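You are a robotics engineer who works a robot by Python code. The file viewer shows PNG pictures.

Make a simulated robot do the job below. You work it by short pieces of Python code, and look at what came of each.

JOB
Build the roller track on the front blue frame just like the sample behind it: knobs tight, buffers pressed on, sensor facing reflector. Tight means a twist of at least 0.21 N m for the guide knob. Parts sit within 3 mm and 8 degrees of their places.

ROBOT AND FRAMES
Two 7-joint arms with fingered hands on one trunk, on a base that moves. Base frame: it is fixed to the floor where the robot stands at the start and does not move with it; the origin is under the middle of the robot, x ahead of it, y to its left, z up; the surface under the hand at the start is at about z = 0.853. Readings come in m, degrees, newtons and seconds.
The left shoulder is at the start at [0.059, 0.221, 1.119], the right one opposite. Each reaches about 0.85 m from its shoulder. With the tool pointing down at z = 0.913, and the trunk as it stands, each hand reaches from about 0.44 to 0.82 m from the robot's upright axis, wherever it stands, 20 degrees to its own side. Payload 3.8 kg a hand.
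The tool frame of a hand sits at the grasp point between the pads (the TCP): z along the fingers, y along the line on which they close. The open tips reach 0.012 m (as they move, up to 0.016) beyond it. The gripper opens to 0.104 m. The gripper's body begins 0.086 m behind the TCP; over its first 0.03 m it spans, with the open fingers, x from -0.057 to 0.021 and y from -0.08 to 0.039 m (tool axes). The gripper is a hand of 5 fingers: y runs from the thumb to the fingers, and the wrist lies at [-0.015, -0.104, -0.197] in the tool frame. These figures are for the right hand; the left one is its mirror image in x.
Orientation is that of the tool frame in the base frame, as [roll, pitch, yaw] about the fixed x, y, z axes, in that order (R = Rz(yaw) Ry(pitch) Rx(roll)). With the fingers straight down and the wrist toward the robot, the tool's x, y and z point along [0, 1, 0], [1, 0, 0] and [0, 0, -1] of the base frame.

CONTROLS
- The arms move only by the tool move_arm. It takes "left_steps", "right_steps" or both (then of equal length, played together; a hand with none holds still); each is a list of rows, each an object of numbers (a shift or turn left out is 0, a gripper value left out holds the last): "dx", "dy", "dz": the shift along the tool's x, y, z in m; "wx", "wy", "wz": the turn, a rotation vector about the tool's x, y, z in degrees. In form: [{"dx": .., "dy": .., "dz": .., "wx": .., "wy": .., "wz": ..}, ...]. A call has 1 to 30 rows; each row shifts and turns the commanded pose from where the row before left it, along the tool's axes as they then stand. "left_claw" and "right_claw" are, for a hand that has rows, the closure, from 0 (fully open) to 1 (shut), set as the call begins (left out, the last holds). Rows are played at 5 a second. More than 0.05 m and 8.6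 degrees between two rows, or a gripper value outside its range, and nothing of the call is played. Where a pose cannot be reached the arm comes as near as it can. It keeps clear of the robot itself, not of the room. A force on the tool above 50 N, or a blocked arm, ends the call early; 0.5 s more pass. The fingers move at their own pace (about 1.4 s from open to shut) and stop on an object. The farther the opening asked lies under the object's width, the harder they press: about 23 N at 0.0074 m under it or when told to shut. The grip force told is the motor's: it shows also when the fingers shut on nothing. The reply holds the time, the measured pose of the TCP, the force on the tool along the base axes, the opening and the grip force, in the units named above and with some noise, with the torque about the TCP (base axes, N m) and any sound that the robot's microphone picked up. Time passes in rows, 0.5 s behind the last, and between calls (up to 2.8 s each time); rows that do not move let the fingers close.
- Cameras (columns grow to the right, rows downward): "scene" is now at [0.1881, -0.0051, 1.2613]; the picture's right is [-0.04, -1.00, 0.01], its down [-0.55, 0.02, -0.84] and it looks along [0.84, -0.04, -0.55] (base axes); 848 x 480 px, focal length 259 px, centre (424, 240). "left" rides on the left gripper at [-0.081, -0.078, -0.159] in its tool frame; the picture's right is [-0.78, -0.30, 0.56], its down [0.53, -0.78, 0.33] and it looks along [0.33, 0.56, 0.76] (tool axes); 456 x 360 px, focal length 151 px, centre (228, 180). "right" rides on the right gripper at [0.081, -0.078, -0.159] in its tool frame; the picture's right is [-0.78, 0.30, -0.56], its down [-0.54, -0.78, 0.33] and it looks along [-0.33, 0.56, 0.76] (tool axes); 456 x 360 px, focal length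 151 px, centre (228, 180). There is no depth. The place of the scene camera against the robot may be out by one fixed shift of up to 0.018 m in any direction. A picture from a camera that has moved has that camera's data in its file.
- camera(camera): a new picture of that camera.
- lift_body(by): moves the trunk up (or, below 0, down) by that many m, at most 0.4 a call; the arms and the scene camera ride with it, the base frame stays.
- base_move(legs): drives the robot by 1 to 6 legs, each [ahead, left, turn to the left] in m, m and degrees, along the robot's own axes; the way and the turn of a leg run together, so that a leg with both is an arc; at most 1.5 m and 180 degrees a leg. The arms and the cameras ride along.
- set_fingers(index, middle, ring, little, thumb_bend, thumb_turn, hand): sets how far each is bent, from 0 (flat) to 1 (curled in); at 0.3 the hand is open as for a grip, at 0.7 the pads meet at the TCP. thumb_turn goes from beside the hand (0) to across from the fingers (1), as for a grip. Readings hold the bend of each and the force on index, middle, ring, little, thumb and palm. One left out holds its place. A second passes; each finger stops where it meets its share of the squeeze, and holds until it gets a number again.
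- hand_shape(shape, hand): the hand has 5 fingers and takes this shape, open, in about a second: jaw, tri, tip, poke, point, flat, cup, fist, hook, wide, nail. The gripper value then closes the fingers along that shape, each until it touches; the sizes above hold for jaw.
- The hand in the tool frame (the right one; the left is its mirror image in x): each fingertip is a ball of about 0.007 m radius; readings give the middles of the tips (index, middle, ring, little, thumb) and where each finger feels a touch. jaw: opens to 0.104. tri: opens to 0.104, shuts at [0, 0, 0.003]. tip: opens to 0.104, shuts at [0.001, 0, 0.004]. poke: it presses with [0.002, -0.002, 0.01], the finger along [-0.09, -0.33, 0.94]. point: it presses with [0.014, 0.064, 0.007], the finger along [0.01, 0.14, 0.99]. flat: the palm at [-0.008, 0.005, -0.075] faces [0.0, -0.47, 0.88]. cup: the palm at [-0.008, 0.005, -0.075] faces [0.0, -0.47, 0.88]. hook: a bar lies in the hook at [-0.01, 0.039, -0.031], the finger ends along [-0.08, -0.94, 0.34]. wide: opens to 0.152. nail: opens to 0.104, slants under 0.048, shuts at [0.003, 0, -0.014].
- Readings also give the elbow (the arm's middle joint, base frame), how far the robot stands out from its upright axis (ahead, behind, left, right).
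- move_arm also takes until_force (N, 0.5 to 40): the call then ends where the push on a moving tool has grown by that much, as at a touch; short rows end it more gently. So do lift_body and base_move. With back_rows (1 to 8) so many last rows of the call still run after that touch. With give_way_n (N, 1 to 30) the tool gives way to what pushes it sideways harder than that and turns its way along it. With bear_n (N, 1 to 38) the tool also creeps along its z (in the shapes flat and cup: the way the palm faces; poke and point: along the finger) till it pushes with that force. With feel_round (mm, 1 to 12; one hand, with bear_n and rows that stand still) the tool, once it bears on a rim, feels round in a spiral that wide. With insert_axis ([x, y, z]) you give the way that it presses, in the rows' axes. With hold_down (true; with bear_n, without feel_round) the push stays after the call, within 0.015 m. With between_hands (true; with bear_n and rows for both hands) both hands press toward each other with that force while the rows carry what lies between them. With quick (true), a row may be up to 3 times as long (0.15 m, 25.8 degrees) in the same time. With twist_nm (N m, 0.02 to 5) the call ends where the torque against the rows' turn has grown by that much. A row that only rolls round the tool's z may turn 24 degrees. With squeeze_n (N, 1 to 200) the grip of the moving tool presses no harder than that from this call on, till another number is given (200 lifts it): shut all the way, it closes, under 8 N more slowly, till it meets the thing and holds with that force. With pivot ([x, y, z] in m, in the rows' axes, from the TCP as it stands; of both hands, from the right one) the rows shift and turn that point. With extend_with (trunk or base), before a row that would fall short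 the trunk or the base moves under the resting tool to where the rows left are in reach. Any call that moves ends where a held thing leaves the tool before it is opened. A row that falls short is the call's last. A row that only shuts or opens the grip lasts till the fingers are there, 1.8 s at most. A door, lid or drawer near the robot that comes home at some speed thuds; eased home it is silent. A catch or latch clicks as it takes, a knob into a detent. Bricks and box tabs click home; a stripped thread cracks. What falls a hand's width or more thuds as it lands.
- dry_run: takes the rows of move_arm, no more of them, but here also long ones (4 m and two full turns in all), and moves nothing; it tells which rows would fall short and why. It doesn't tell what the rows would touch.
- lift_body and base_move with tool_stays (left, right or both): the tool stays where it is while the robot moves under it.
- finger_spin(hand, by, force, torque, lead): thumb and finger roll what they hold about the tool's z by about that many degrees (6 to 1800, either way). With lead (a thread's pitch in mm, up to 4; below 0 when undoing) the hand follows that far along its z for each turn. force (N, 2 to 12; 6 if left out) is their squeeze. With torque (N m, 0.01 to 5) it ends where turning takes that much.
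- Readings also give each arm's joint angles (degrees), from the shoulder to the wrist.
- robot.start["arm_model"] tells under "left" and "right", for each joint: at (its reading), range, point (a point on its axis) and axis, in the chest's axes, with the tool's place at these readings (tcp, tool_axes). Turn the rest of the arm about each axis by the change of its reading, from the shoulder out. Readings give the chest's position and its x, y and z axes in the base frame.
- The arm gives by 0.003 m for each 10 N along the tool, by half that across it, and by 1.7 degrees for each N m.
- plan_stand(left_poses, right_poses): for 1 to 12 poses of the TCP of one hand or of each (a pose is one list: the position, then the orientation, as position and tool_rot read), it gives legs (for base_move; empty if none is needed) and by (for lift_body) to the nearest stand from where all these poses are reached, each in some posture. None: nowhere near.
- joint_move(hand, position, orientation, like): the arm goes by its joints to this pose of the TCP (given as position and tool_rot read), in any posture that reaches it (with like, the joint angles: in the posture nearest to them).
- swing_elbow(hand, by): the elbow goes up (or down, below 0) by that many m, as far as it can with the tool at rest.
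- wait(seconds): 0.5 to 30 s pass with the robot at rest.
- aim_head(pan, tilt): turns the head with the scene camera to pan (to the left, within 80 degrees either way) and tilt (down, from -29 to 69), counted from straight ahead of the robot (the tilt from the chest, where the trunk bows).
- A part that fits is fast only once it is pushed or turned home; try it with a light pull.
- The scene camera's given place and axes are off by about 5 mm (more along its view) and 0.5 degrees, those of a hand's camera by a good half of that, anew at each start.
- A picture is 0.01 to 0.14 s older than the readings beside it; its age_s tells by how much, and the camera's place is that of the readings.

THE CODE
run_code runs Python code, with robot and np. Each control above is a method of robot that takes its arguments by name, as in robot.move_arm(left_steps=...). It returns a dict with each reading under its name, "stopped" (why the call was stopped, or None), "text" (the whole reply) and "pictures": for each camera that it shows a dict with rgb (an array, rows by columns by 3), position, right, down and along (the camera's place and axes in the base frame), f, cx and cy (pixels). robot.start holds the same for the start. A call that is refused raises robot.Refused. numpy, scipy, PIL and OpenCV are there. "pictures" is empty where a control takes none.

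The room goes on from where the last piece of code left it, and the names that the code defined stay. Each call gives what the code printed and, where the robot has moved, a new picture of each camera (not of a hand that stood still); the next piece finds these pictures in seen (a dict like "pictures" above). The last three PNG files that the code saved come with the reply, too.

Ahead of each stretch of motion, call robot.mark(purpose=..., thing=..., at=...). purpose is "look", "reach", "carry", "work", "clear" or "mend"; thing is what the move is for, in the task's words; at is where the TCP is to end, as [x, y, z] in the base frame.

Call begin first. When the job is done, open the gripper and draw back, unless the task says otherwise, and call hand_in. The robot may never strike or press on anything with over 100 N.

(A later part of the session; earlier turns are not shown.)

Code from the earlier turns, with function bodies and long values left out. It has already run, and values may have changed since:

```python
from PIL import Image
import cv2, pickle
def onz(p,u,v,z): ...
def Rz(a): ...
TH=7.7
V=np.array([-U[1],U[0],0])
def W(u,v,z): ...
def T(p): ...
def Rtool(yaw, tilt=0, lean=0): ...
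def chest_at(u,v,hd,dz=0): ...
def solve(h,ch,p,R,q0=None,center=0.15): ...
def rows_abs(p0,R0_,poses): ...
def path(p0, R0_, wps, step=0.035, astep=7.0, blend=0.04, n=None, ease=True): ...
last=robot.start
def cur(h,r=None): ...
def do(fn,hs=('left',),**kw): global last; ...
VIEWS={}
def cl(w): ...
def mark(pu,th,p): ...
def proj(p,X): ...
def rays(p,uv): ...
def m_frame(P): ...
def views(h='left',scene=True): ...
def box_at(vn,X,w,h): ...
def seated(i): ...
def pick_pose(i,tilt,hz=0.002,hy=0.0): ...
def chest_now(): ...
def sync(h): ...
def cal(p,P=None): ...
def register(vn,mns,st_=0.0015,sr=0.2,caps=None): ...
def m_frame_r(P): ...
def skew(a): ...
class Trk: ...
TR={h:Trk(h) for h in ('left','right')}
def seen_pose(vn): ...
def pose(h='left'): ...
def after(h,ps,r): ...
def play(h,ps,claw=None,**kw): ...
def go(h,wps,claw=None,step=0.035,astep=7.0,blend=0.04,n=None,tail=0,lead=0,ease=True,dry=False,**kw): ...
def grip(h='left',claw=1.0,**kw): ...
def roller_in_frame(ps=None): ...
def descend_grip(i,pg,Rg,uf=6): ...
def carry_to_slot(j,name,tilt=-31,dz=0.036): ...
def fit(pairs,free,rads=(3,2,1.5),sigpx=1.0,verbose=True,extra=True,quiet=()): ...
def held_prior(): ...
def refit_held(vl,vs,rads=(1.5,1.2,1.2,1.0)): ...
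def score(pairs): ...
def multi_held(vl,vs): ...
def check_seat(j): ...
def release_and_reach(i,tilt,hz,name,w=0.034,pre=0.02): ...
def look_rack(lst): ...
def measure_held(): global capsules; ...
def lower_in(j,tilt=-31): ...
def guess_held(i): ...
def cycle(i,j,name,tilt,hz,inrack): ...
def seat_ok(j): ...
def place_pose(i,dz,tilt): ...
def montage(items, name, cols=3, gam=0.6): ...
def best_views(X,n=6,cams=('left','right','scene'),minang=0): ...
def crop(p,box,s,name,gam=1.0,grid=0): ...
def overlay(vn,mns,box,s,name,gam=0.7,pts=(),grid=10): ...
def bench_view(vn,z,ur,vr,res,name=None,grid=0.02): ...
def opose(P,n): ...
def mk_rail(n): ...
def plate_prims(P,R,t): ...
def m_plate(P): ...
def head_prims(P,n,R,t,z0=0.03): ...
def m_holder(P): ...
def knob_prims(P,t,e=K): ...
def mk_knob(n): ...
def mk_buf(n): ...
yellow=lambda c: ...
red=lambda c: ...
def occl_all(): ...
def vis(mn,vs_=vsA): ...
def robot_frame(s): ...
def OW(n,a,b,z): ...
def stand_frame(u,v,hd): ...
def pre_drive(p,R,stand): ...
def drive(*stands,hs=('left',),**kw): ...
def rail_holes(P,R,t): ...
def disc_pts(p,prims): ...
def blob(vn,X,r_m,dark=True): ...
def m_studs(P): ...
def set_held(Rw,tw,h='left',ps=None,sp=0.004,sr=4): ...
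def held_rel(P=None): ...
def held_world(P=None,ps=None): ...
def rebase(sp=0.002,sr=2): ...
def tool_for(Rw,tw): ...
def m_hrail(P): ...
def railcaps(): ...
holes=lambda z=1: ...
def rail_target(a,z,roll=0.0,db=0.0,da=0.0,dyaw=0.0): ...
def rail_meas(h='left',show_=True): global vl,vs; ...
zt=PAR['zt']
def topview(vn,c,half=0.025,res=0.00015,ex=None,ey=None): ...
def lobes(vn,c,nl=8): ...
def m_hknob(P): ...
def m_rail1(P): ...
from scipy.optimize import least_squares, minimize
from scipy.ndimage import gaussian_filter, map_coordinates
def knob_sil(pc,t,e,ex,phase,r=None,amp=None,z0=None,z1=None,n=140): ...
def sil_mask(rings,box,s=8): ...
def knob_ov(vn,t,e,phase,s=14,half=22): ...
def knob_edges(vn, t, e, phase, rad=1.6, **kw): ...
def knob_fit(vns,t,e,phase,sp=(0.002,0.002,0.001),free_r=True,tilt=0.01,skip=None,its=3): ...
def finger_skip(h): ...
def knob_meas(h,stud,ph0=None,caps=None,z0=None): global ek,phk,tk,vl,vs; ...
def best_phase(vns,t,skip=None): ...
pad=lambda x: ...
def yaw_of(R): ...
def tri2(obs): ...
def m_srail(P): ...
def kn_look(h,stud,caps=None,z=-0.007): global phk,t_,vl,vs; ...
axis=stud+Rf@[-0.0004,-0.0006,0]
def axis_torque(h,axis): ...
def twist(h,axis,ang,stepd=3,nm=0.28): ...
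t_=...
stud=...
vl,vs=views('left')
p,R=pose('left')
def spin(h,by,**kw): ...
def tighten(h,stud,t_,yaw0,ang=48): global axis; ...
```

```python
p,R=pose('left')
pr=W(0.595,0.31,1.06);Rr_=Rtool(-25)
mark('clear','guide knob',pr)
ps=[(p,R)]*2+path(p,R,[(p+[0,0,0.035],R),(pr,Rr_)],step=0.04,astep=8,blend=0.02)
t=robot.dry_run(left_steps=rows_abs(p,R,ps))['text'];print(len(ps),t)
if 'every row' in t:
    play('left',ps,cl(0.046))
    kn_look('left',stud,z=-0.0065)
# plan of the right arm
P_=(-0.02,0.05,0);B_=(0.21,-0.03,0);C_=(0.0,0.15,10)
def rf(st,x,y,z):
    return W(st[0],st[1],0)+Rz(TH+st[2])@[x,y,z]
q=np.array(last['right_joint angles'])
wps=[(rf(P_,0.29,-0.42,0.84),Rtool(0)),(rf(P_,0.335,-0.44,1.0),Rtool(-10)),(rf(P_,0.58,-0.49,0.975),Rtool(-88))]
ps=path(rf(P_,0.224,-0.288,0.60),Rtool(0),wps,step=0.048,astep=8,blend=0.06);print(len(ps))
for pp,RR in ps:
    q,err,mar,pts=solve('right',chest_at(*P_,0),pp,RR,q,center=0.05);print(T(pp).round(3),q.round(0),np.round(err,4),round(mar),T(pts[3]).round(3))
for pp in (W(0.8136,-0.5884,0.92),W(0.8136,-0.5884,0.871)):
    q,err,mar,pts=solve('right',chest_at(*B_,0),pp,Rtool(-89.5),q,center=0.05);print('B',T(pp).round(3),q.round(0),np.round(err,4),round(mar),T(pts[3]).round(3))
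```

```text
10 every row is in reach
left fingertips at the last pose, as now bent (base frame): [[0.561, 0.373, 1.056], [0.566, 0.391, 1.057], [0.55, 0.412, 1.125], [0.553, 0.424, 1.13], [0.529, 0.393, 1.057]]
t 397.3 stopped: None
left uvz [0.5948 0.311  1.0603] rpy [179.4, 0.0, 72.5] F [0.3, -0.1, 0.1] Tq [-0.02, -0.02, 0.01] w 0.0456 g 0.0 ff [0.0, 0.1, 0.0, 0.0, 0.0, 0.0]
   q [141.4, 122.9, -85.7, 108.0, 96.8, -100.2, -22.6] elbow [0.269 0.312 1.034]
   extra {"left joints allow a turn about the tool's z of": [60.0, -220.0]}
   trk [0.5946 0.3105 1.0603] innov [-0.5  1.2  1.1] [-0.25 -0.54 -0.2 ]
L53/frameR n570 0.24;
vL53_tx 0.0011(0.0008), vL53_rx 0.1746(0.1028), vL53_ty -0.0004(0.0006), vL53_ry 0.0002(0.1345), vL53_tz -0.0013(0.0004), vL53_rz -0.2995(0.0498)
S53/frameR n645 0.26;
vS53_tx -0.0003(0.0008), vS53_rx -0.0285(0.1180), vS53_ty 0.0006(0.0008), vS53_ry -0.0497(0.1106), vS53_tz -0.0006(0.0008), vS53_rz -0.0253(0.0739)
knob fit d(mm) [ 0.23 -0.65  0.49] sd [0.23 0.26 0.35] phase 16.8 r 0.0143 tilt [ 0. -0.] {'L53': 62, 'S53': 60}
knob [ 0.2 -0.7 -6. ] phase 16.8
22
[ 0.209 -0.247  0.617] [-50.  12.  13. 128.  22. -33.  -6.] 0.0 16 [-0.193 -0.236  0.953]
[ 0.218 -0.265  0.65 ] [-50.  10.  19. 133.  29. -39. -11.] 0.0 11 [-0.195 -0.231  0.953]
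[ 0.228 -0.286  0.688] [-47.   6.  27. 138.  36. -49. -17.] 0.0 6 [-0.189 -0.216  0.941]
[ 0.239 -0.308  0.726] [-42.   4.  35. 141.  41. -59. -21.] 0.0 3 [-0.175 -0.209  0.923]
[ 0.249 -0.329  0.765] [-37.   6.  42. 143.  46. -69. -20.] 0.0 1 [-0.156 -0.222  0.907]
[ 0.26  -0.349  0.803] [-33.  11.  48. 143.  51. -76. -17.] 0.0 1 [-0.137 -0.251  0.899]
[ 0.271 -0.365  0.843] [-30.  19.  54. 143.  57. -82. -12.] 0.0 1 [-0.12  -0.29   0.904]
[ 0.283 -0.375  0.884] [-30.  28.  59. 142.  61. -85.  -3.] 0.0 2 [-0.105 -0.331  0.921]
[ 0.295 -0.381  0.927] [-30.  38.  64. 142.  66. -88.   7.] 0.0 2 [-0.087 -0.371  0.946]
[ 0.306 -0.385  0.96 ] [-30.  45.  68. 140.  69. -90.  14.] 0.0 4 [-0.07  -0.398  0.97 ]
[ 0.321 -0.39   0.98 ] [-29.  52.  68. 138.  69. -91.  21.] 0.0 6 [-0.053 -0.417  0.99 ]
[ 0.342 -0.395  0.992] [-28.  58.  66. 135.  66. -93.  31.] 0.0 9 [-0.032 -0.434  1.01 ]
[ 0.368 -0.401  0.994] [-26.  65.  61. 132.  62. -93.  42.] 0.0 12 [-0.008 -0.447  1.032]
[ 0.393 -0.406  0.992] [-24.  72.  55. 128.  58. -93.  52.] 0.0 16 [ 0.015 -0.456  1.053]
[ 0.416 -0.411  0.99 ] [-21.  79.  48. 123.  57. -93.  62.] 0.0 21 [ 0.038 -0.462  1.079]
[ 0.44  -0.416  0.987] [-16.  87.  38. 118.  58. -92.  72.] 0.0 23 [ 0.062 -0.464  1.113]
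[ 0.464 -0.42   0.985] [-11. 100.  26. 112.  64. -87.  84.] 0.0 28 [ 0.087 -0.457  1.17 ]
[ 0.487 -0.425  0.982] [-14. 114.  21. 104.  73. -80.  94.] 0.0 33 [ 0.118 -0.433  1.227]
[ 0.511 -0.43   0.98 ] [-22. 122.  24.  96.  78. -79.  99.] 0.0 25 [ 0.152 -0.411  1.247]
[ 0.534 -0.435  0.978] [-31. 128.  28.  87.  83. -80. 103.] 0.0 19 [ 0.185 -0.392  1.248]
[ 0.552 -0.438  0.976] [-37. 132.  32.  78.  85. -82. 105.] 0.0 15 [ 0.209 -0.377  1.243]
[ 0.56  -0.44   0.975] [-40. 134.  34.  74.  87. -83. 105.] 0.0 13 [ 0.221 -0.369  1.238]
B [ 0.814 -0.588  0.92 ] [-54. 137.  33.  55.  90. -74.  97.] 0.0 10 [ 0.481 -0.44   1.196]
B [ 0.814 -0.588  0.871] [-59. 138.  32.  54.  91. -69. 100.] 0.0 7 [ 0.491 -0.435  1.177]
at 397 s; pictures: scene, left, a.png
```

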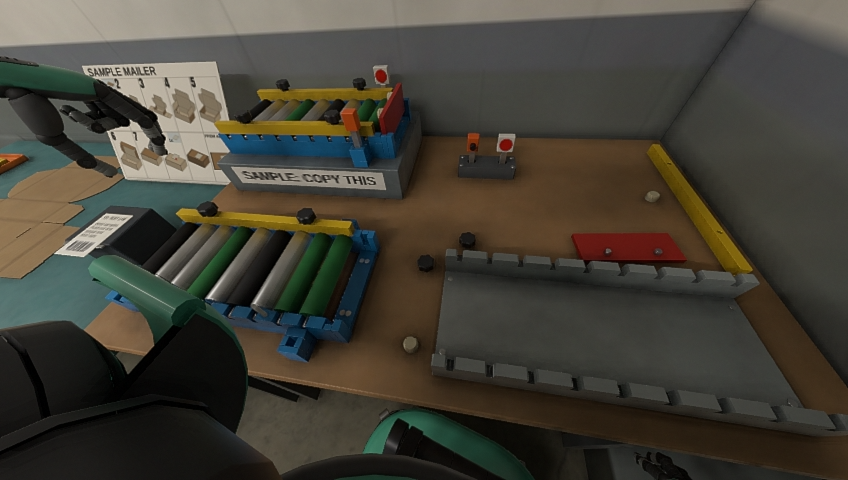

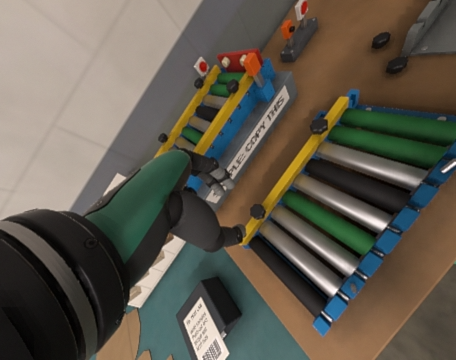

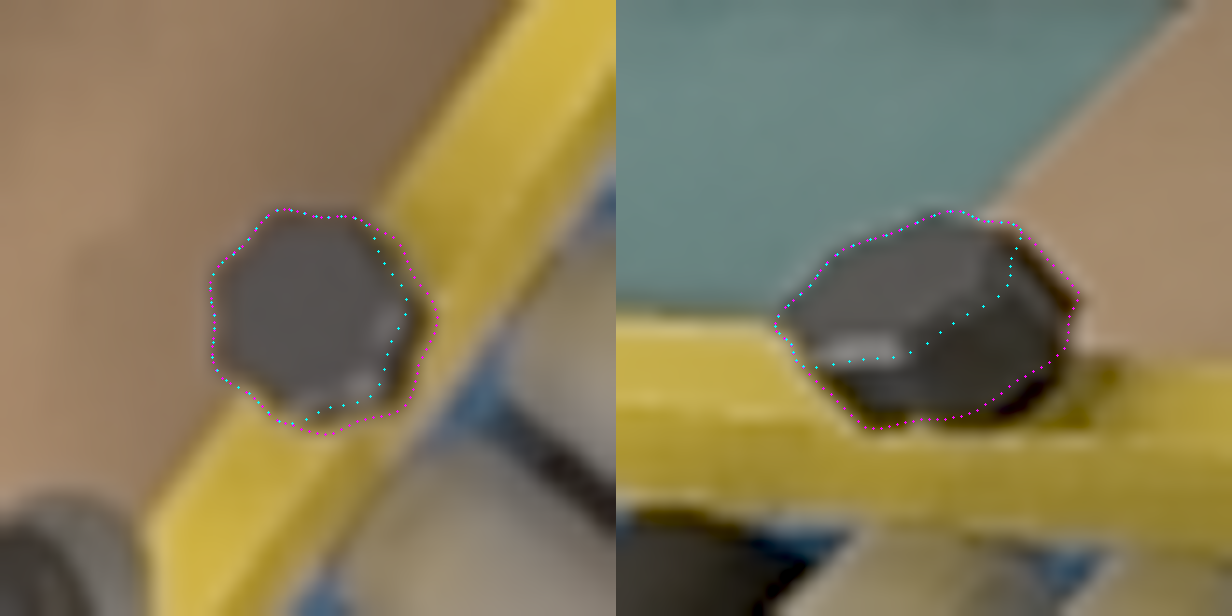

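```python
mark('reach','guide rail',W(0.8136,-0.5884,0.871))
drive(P_,hs=('left','right'))
do('aim_head',hs=(),pan=-28,tilt=40)
TR['right'].reset()
p,R=pose('right');print(T(p),yaw_of(R))
x,y,hd=last['robot x, y, heading'];Pn=(*T(np.array([x,y,0]))[:2],hd-TH);print(Pn)
wps=[(rf(Pn,0.30,-0.43,0.84),Rtool(0)),(rf(Pn,0.345,-0.45,1.0),Rtool(-10)),(rf(Pn,0.58,-0.48,0.975),Rtool(-88))]
go('right',wps,step=0.048,astep=8,blend=0.06,dry=True)
```

```text
t 400.0 stopped: None
left uvz [0.258  0.6075 1.0598] rpy [179.5, 0.1, 86.2] F [-0.1, -0.8, 0.2] Tq [0.02, 0.02, 0.0] w 0.0456 g 0.1 ff [0.0, 0.0, 0.1, 0.0, 0.1, 0.0]
   q [141.4, 122.8, -85.7, 108.0, 96.8, -100.2, -22.7] elbow [-0.062  0.537  1.036]
right uvz [ 0.2041 -0.239   0.599 ] rpy [-179.8, 0.0, 97.3] F [-0.5, -0.3, -0.4] Tq [0.01, 0.0, -0.02] w 0.1035 g 0.2 ff [0.0, 0.0, 0.0, 0.0, 0.0, 0.0]
   q [-49.5, 11.9, 10.6, 125.2, 18.7, -30.3, -3.3] elbow [-0.19  -0.233  0.949]
   stand [-0.022  0.052  0.   ] -0.3 out [0.342, 0.37, 0.642, 0.352]
t 401.6 stopped: None
[ 0.2036 -0.2374  0.5995] -0.3423720335286203
(np.float64(-0.022325882500372745), np.float64(0.05206078150181334), -0.2999999999999998)
22 every row is in reach
right fingertips at the last pose, as now bent (base frame): [[0.623, -0.41, 0.973], [0.607, -0.414, 0.972], [0.59, -0.417, 0.976], [0.575, -0.417, 0.995], [0.598, -0.296, 0.974]]
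at 402 s; pictures: scene, right, left
```

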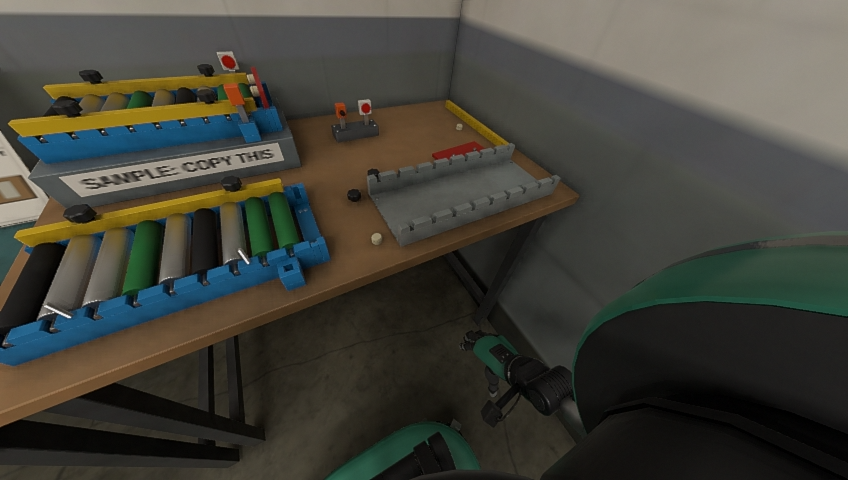

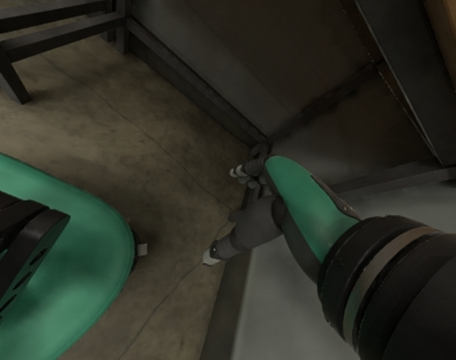

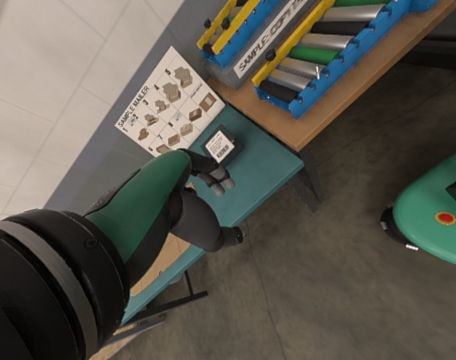

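```python
do('hand_shape',hs=('right',),shape='tri',hand='right')
go('right',wps,claw=cl(0.042),step=0.048,astep=8,blend=0.06)
print(last['stands out'],last['right_fingertips'])
p,R=pose('right')
pB,RB=pre_drive(W(0.8136,-0.5884,0.871),Rtool(-89.5),B_)
pB2,_=pre_drive(W(0.8136,-0.5884,0.93),Rtool(-89.5),B_)
go('right',[(pB2,RB),(pB,RB)],dry=True)
```

```text
t 402.5 stopped: None
right uvz [ 0.2027 -0.2372  0.5997] rpy [-179.9, 0.0, 97.3] F [-0.8, -1.0, 0.2] Tq [0.02, -0.03, 0.02] w 0.1021 g 0.0 ff [0.0, 0.0, 0.0, 0.0, 0.0, 0.1]
   q [-49.5, 11.9, 10.6, 125.2, 18.7, -30.3, -3.3] elbow [-0.192 -0.234  0.951]
t 407.4 stopped: None
right uvz [ 0.554  -0.4328  0.9763] rpy [180.0, 0.4, 9.7] F [-0.3, 0.0, 0.0] Tq [0.02, 0.0, -0.01] w 0.0425 g 0.0 ff [0.0, 0.0, 0.0, 0.0, 0.0, 0.0]
   q [-49.5, 127.1, 52.7, 76.0, 74.5, -92.9, 104.8] elbow [ 0.214 -0.387  1.201]
   extra {"right joints allow a turn about the tool's z of": [40.0, -160.0]}
   trk [ 0.5543 -0.4323  0.9756] innov [-1.4 -1.8  1.2] [-0.01  0.4  -0.  ]
[0.605, 0.37, 0.643, 0.545] [[0.0092, 0.0281, 0.0038], [-0.009, 0.0273, 0.0031], [-0.0252, -0.0072, -0.056], [-0.0365, -0.0085, -0.0614], [0.0007, -0.0288, 0.0022]]
7 every row is in reach
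right fingertips at the last pose, as now bent (base frame): [[0.655, -0.453, 0.868], [0.637, -0.456, 0.869], [0.616, -0.424, 0.928], [0.604, -0.424, 0.933], [0.638, -0.398, 0.869]]
at 407 s; pictures: scene, right
```

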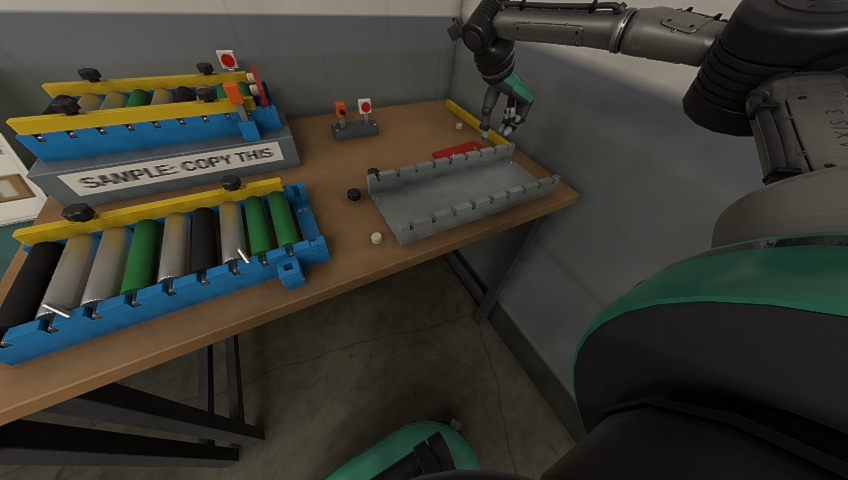

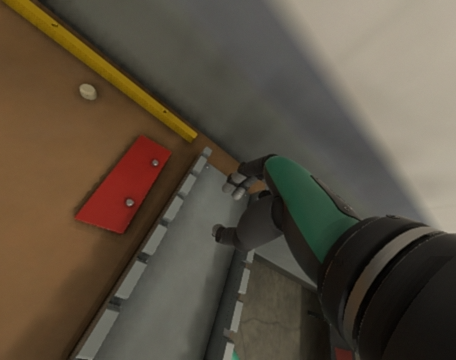

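```python
drive(B_,hs=('right',))
vr,vs=views('right')
overlay(vr,['g2','plate','b2'],np.array([0,0,456,360]),3,'b.png')
overlay(vs,['g2','plate','b2','holder'],np.array([300,60,660,300]),4,'a.png')
```

```text
t 409.9 stopped: None
right uvz [ 0.7899 -0.5069  0.9774] rpy [179.9, 0.2, 10.4] F [0.1, 0.1, 0.7] Tq [0.01, 0.01, -0.02] w 0.0425 g 0.1 ff [0.1, 0.0, 0.0, 0.1, 0.0, 0.0]
   q [-49.5, 127.0, 52.8, 76.2, 74.4, -92.8, 104.8] elbow [ 0.452 -0.468  1.202]
   stand [ 0.212 -0.024  0.   ] 0.4 out [0.604, 0.377, 0.643, 0.545]
at 410 s; pictures: scene, right, left, b.png, a.png
```

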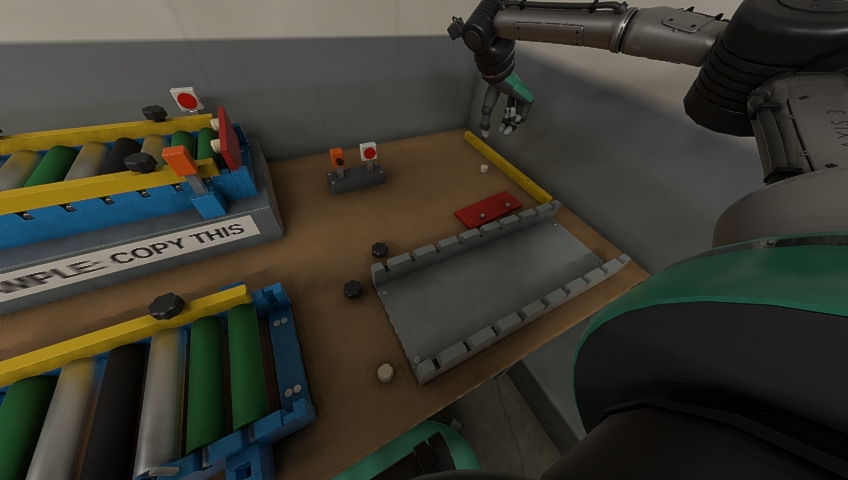

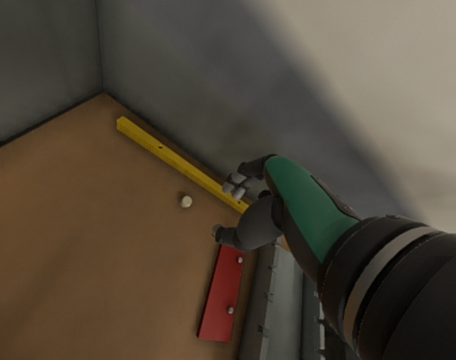

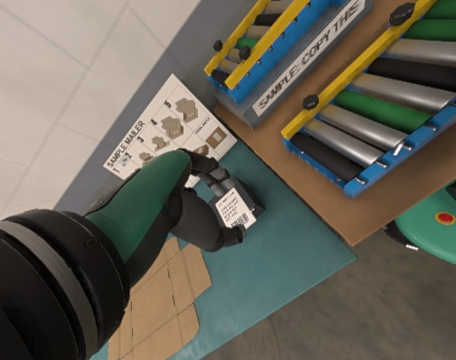

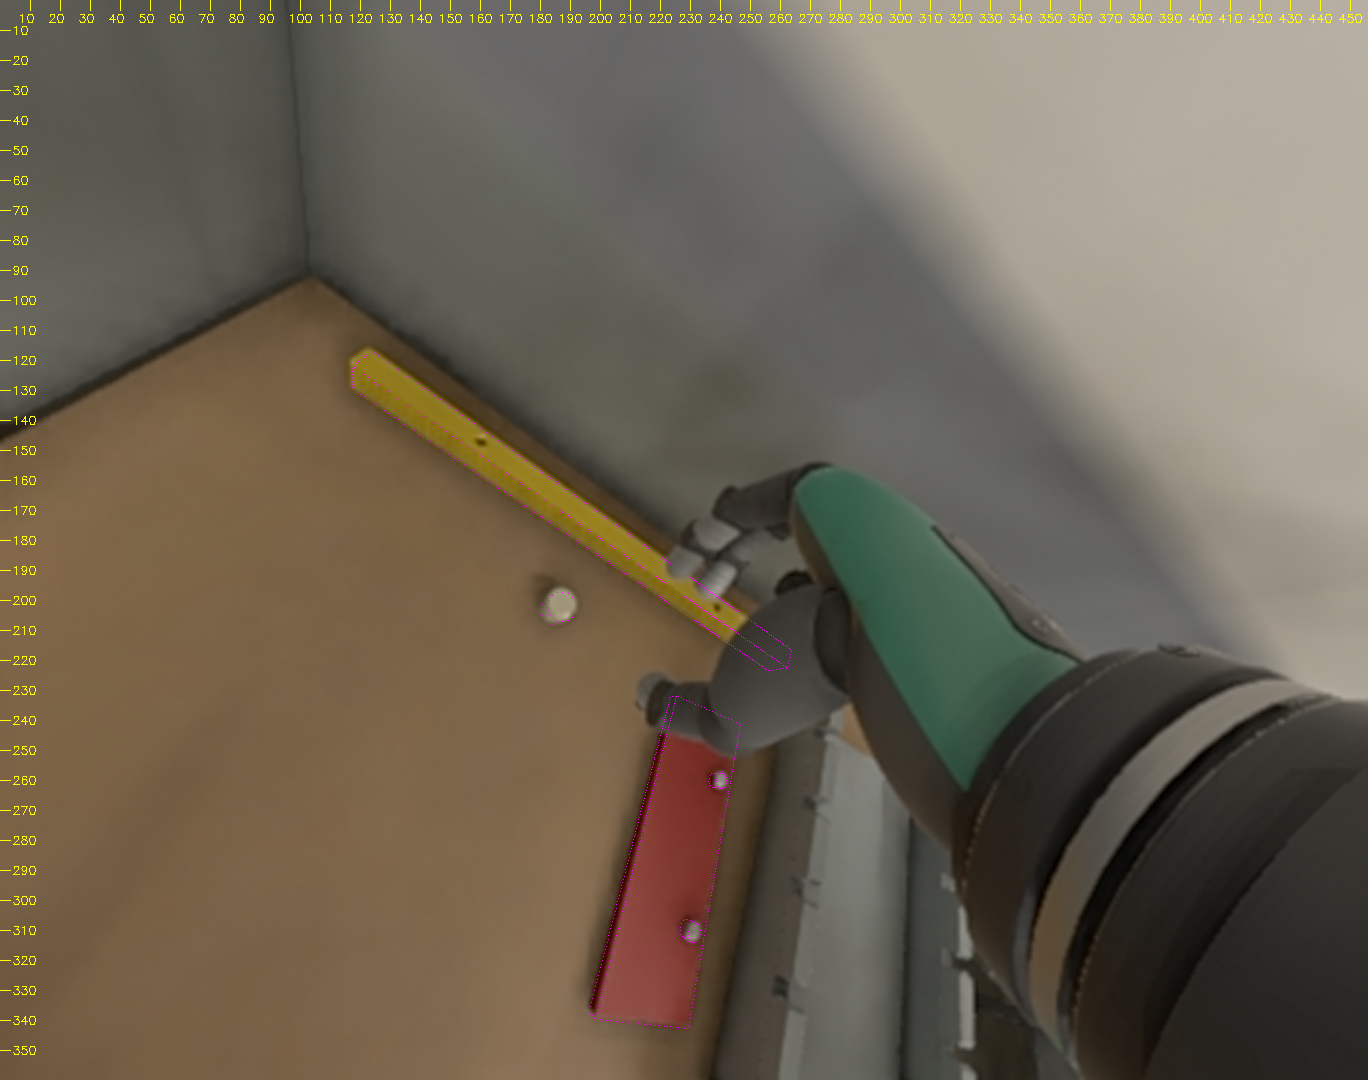

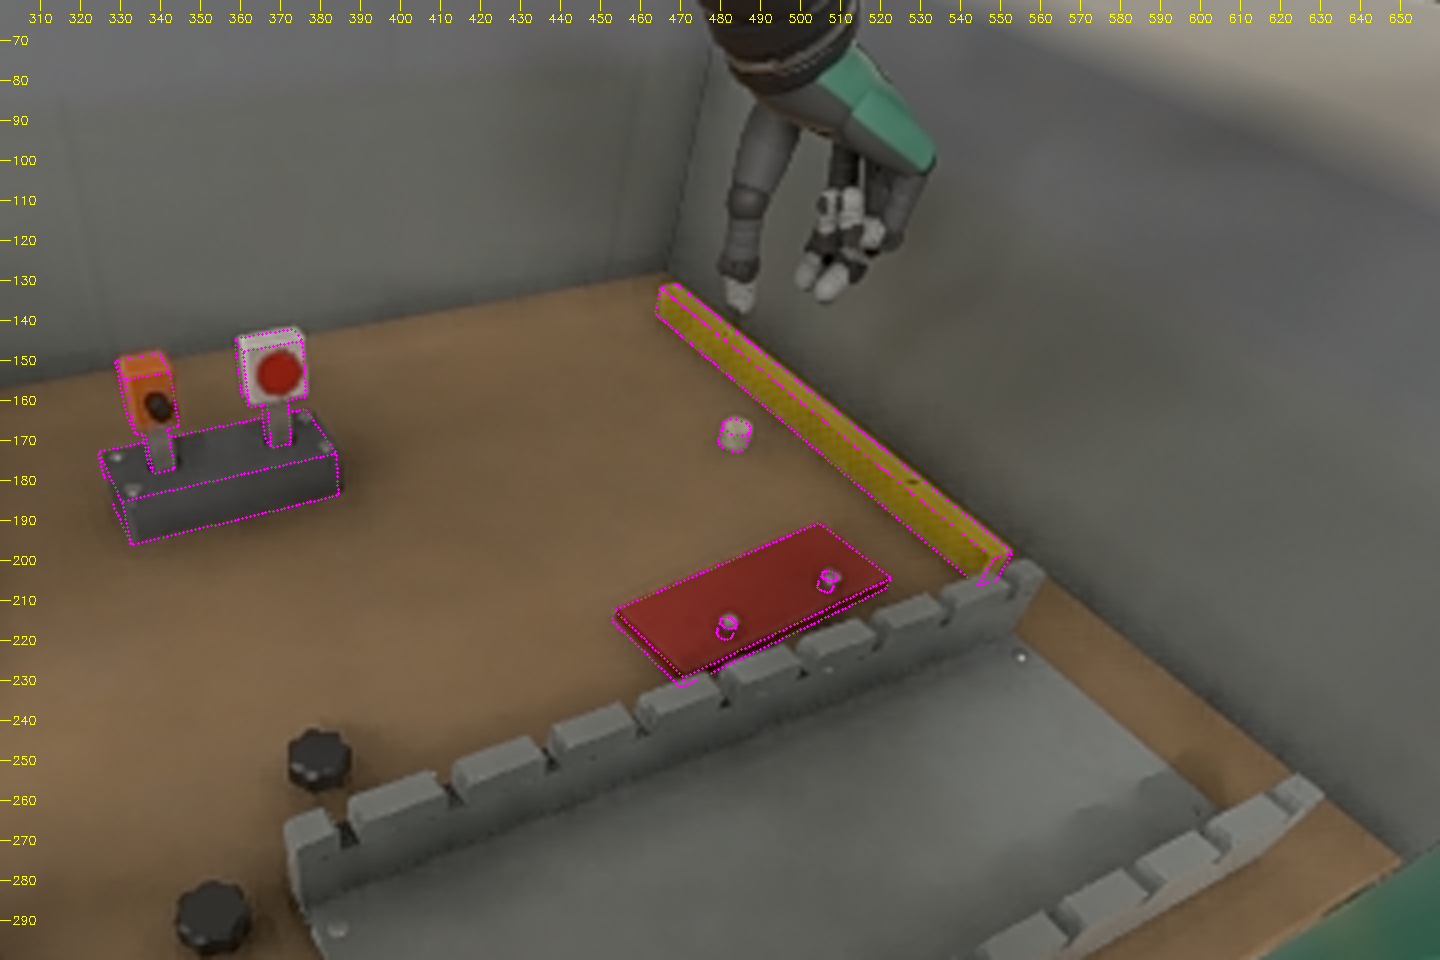

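```python
def line_xy(obs):
    A=[];b=[]
    for pc,x,y in obs:
        d=rays(pc,np.array([[x,y]],float))[0];n=np.array([-d[1],d[0]]);n/=np.linalg.norm(n);A.append(n);b.append(n@pc['position'][:2])
    xy=np.linalg.lstsq(np.array(A),np.array(b),rcond=None)[0];return T(np.r_[xy,0])[:2]
pR=cal(VIEWS[vr]);pS=cal(VIEWS[vs])
a=crop(pR,np.array([70,0,150,130]),7,None,0.7,grid=10);b=crop(pS,np.array([440,10,520,140]),7,None,0.7,grid=10);c=crop(cal(VIEWS['S53']),np.array([640,10,780,140]),7,None,0.7,grid=10);d=crop(cal(VIEWS['L48']),np.array([100,20,200,150]),7,None,0.7,grid=10)
Image.fromarray(np.hstack([a,b])).save('a.png');Image.fromarray(np.hstack([c,d])).save('b.png')
print('table corner',T(onz(pR,103,91.5,zt)),T(onz(pS,467,127.7,zt)))
```

```text
table corner [ 1.0545 -0.627   0.8534] [ 1.0508 -0.6313  0.8534]
at 410 s; pictures: a.png, b.png
```

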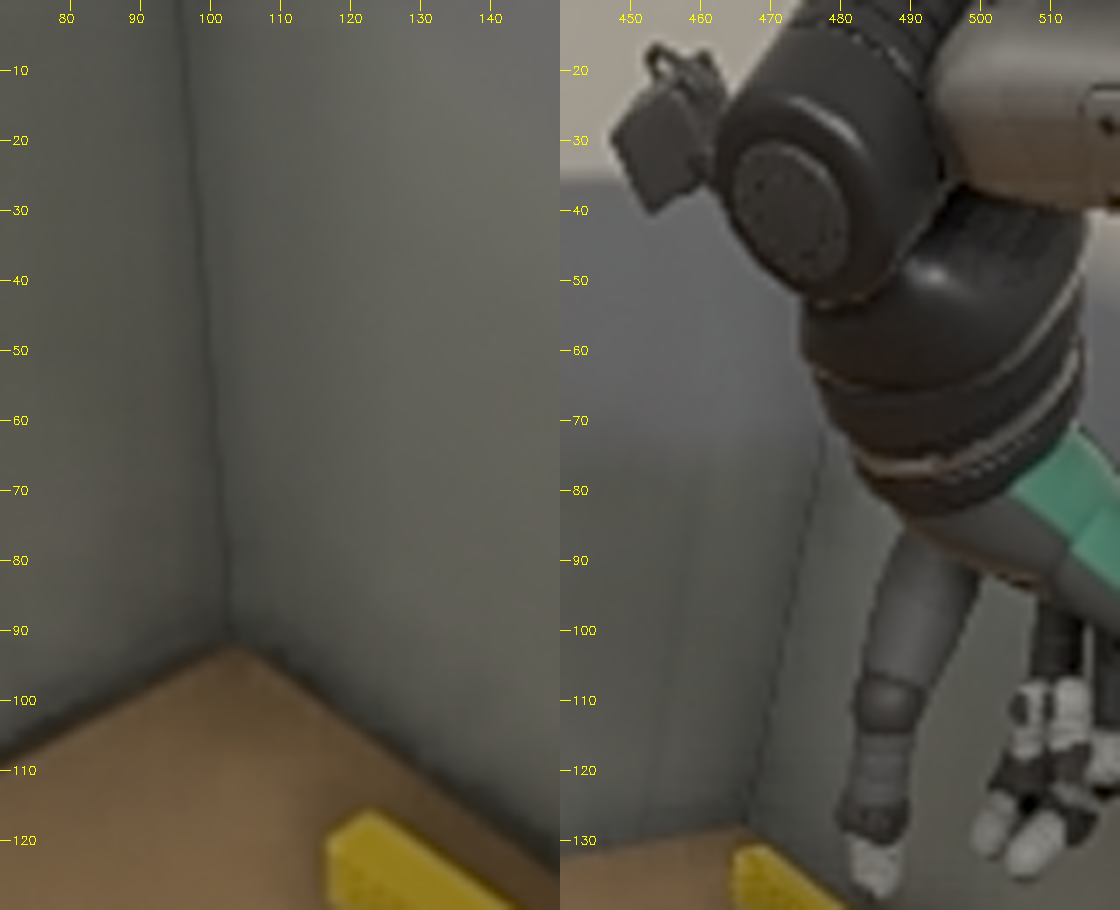

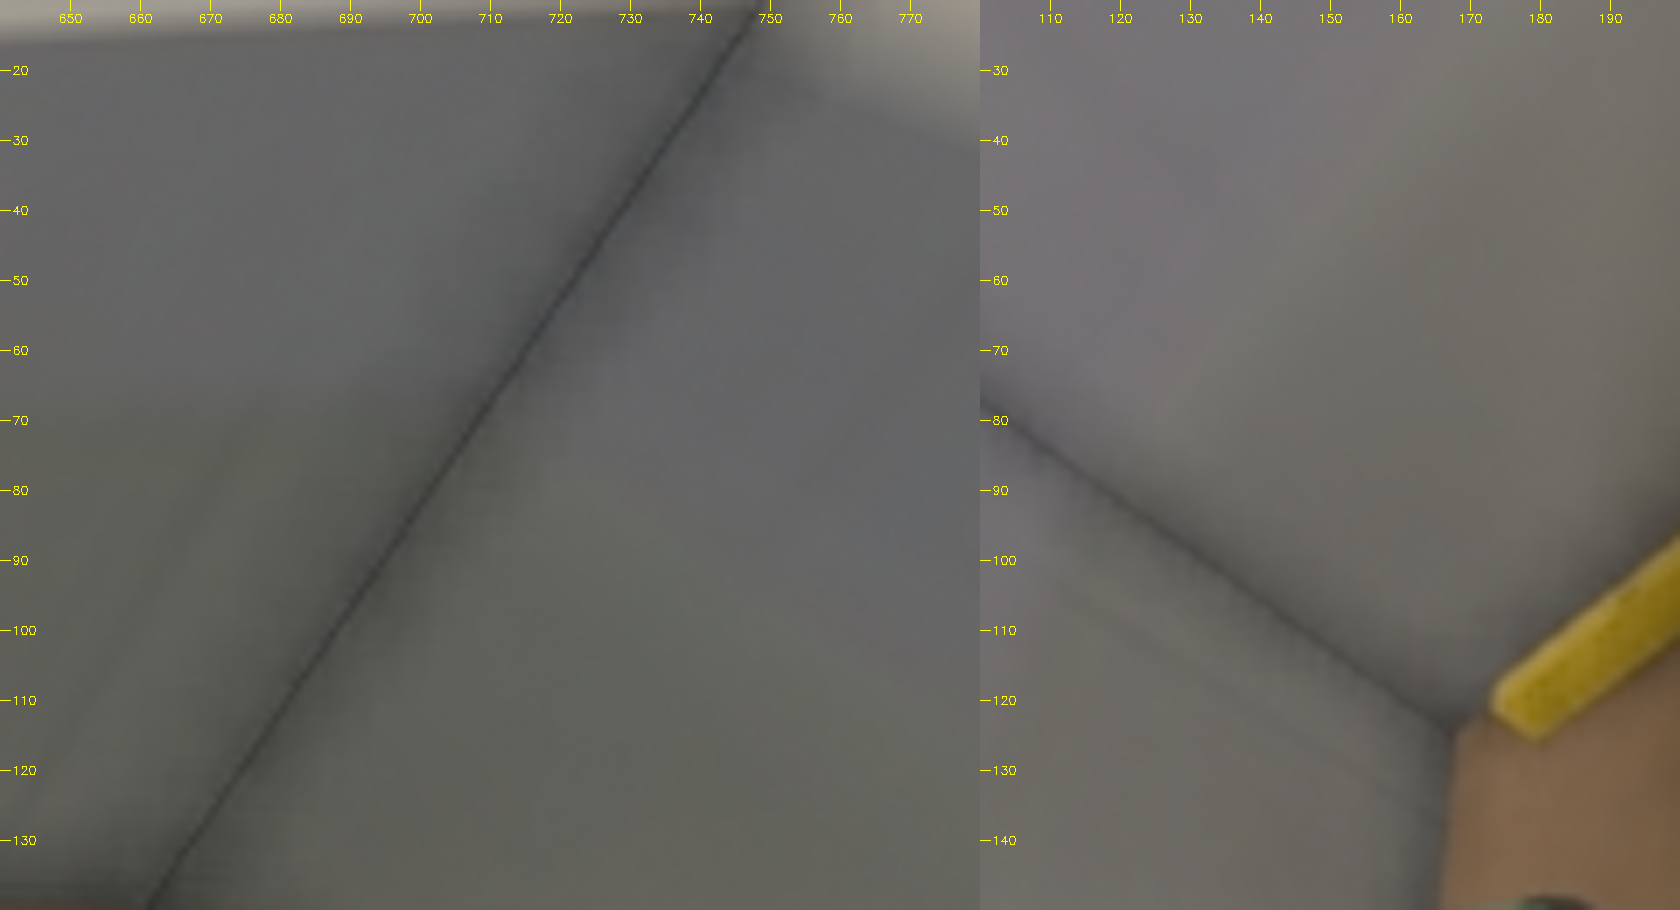

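```python
obs=[(pR,96.0,10),(pR,102.5,80),(pS,477.0,75),(pS,467.8,120),(cal(VIEWS['S53']),746,15),(cal(VIEWS['S53']),666.5,131),(cal(VIEWS['L48']),104,80),(cal(VIEWS['L48']),160,119)]
print(line_xy(obs),line_xy(obs[:4]),line_xy(obs[2:]),line_xy(obs[:2]+obs[6:]))
Wc=line_xy(obs)
for pc,x,y in obs:
    d=rays(pc,np.array([[x,y]],float))[0];o=T(pc['position']);dd=T(d);print(np.round(o[:2],3),round(np.degrees(np.arctan2(dd[1],dd[0])),2),round(np.degrees(np.arctan2(Wc[1]-o[1],Wc[0]-o[0])),2))
print(last['stands out'],T(cur('right')[0]))
```

```text
[ 1.062  -0.6372] [ 1.0651 -0.6396] [ 1.0606 -0.6362] [ 1.0451 -0.617 ]
[ 0.872 -0.422] -48.37 -48.57
[ 0.872 -0.422] -48.49 -48.57
[ 0.362 -0.076] -38.75 -38.75
[ 0.362 -0.076] -38.75 -38.75
[ 0.346 -0.165] -33.45 -33.41
[ 0.346 -0.165] -33.38 -33.41
[ 0.71  -0.197] -51.32 -51.36
[ 0.71  -0.197] -51.52 -51.36
[0.604, 0.377, 0.643, 0.545] [ 0.7899 -0.5069  0.9774]
at 410 s; pictures: none, as the robot has not moved
```

```python
Xc=W(1.062,-0.637,0.95)
its=[]
for vn in VIEWS:
    pc=cal(VIEWS[vn]);d=Xc-pc['position'];uv=proj(pc,Xc)[0];H,Wd=VIEWS[vn]['rgb'].shape[:2]
    if d@pc['along']>0 and 10<uv[0]<Wd-10 and 10<uv[1]<H-10 and not VIEWS[vn]['mask'][int(uv[1]),int(uv[0])]:
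        dd=T(d);its.append((vn,round(np.degrees(np.arctan2(dd[1],dd[0])),1),round(float(np.linalg.norm(d)),2)))
print(sorted(its,key=lambda x:x[1]))
a=crop(pS,np.array([470,350,600,480]),7,None,0.5,grid=10)
Image.fromarray(a).save('a.png')
```

```text
[('L6', np.float64(-59.1), 1.21), ('L6f', np.float64(-59.1), 1.21), ('L47', np.float64(-54.3), 0.96), ('L39', np.float64(-53.1), 0.77), ('L48', np.float64(-51.4), 0.58), ('R54', np.float64(-48.5), 0.34), ('L1', np.float64(-46.5), 1.08), ('S54', np.float64(-38.7), 0.94), ('S0', np.float64(-34.3), 1.12), ('S1', np.float64(-34.3), 1.12), ('S34', np.float64(-33.4), 0.9), ('S35', np.float64(-33.4), 0.9), ('S36', np.float64(-33.4), 0.9), ('S37', np.float64(-33.4), 0.9), ('S38', np.float64(-33.4), 0.9), ('S39', np.float64(-33.4), 0.9), ('S40', np.float64(-33.4), 0.9), ('S41', np.float64(-33.4), 0.9), ('S42', np.float64(-33.4), 0.9), ('S43', np.float64(-33.4), 0.9), ('S44', np.float64(-33.4), 0.9), ('S45', np.float64(-33.4), 0.91), ('S47', np.float64(-33.4), 0.91), ('S48', np.float64(-33.4), 0.9), ('S49', np.float64(-33.4), 0.91), ('S50', np.float64(-33.4), 0.91), ('S51', np.float64(-33.4), 0.91), ('S52', np.float64(-33.4), 0.91), ('S53', np.float64(-33.4), 0.91), ('S33', np.float64(-33.3), 0.91), ('S46', np.float64(-33.3), 0.91), ('S21', np.float64(-29.3), 0.98), ('S2', np.float64(-29.2), 0.98), ('S3', np.float64(-29.2), 0.98), ('S4', np.float64(-29.2), 0.98), ('S5', np.float64(-29.2), 0.98), ('S6', np.float64(-29.2), 0.98), ('S7', np.float64(-29.2), 0.98), ('S9', np.float64(-29.2), 0.98), ('S10', np.float64(-29.2), 0.99), ('S12', np.float64(-29.2), 0.98), ('S13', np.float64(-29.2), 0.98), ('S14', np.float64(-29.2), 0.98), ('S15', np.float64(-29.2), 0.98), ('S16', np.float64(-29.2), 0.98), ('S17', np.float64(-29.2), 0.98), ('S19',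 np.float64(-29.2), 0.98), ('S20', np.float64(-29.2), 0.98), ('S22', np.float64(-29.2), 0.98), ('S23', np.float64(-29.2), 0.98), ('S24', np.float64(-29.2), 0.98), ('S25', np.float64(-29.2), 0.98), ('S27', np.float64(-29.2), 0.98), ('S29', np.float64(-29.2), 0.98), ('S31', np.float64(-29.2), 0.98), ('S32', np.float64(-29.2), 0.98), ('R0', np.float64(-28.3), 0.9)]
at 410 s; pictures: a.png
```

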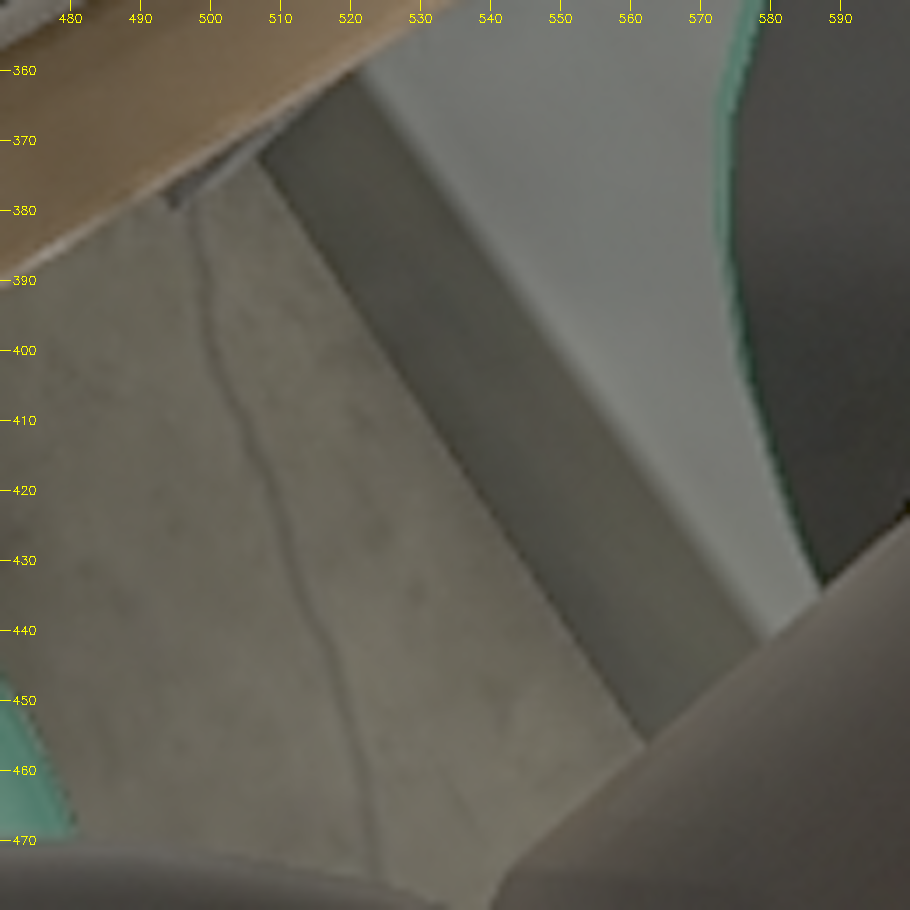

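```python
print('skirting foot',T(onz(pS,507,373,0)).round(3),T(onz(pS,562,456,0)).round(3))
obs2=[]
for vn in ('L6','L47','L39','L48','R54','L1','S54','S0','S53','S21','S2','R0'):
    pc=cal(VIEWS[vn]);g=gaussian_filter(VIEWS[vn]['rgb'].astype(float).mean(2),0.6).astype(np.float32);o=T(pc['position'])
    a0=np.arctan2(-0.637-o[1],1.062-o[0]);rr=np.hypot(-0.637-o[1],1.062-o[0]);angs=a0+np.radians(np.arange(-3,3,0.02));prof=[]
    zs=np.arange(0.89,1.15,0.01)
    for an in angs:
        X=np.array([W(o[0]+rr*np.cos(an),o[1]+rr*np.sin(an),z) for z in zs]);uv=proj(pc,X).astype(np.float32);H,Wd=g.shape
        ok=(uv[:,0]>3)&(uv[:,0]<Wd-3)&(uv[:,1]>3)&(uv[:,1]<H-3)
        v=cv2.remap(g,uv[None,:,0]-0.5,uv[None,:,1]-0.5,cv2.INTER_LINEAR)[0];prof.append(np.where(ok,v,np.nan))
    from scipy.ndimage import gaussian_filter1d
    prof=np.array(prof);d=np.nanmedian(prof-gaussian_filter1d(prof,30,axis=0),axis=1);i=np.nanargmin(d[30:-30])+30
    obs2.append((o[:2],angs[i],rr));print(vn,round(np.degrees(angs[i]-a0),2),round(d[i],2))
A=np.array([[-np.sin(a)/r,np.cos(a)/r] for o,a,r in obs2]);b=np.array([(-np.sin(a)*o[0]+np.cos(a)*o[1])/r for o,a,r in obs2])
o_=least_squares(lambda x:(A@x-b)/0.002,[1.06,-0.637],loss='cauchy');print(o_.x,np.degrees(A@o_.x-b).round(2),np.sqrt(np.diag(np.linalg.inv(o_.jac.T@o_.jac))))
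```

```text
skirting foot [ 0.434 -0.649  0.   ] [ 0.108 -0.652  0.   ]
L6 -0.14 -9.08
L47 0.04 -7.1
L39 -0.02 -6.75
L48 0.1 -6.13
R54 0.08 -4.46
L1 0.06 -7.71
S54 -0.02 -4.49
S0 -0.04 -7.7
S53 -0.02 -10.14
S21 -0.04 -9.42
S2 -0.02 -9.7
R0 -0.04 -4.76
[ 1.0639 -0.6386] [ 0.18 -0.    0.06 -0.05 -0.01 -0.05  0.02  0.03 -0.    0.01 -0.01  0.  ] [0.0021 0.002 ]
at 410 s; pictures: none, as the robot has not moved
```

```python
Rg=Rtool(-89.5,tilt=8)
pg=W(0.8136,-0.5884+0.002,zt+0.0168)
ph=pg+[0,0,0.03]+V*0.004
wps=[(W(0.812,-0.565,zt+0.085),Rg),(ph,Rg)]
t=go('right',wps,step=0.025,blend=0.02,dry=True)
if 'every row' in t:
    go('right',wps,claw=cl(0.030),step=0.025,blend=0.02,tail=1)
    print(last['stands out'],last['right_fingertips'],last['robot x, y, heading'])
    vr,vs=views('right')
    Rb,tb=robot_frame(last);print('extent beyond TCP',last['stands out'][3]+(Rb.T@(cur('right')[0]-tb))[1])
    overlay(vr,['g2','plate','b2'],np.array([60,60,360,360]),4,'b.png')
    overlay(vs,['g2','plate','b2'],np.array([440,80,600,240]),7,'a.png')
```

```text
7 every row is in reach
right fingertips at the last pose, as now bent (base frame): [[0.898, -0.496, 0.901], [0.88, -0.498, 0.902], [0.858, -0.458, 0.955], [0.846, -0.458, 0.96], [0.881, -0.441, 0.894]]
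t 411.7 stopped: None
right uvz [ 0.8132 -0.5834  0.9005] rpy [172.1, 0.3, 8.5] F [-0.3, 0.6, -0.3] Tq [-0.01, 0.03, -0.01] w 0.0301 g 0.0 ff [0.0, 0.0, 0.0, 0.0, 0.1, 0.0]
   q [-60.9, 132.4, 45.7, 61.2, 71.1, -79.6, 105.4] elbow [ 0.482 -0.447  1.176]
   extra {"right joints allow a turn about the tool's z of": [20.0, -130.0]}
   trk [ 0.8135 -0.5824  0.9   ] innov [-0.2 -0.2 -0.2] [0.1 0.3 0.3]
[0.628, 0.377, 0.643, 0.614] [[0.0089, 0.0222, 0.004], [-0.0096, 0.0215, 0.0029], [-0.0252, -0.0068, -0.0547], [-0.036, -0.0077, -0.0623], [-0.0002, -0.0226, 0.0025]] [0.2131, 0.0048, 8.1]
extent beyond TCP 0.05019814973542758
at 412 s; pictures: scene, right, b.png, a.png
```

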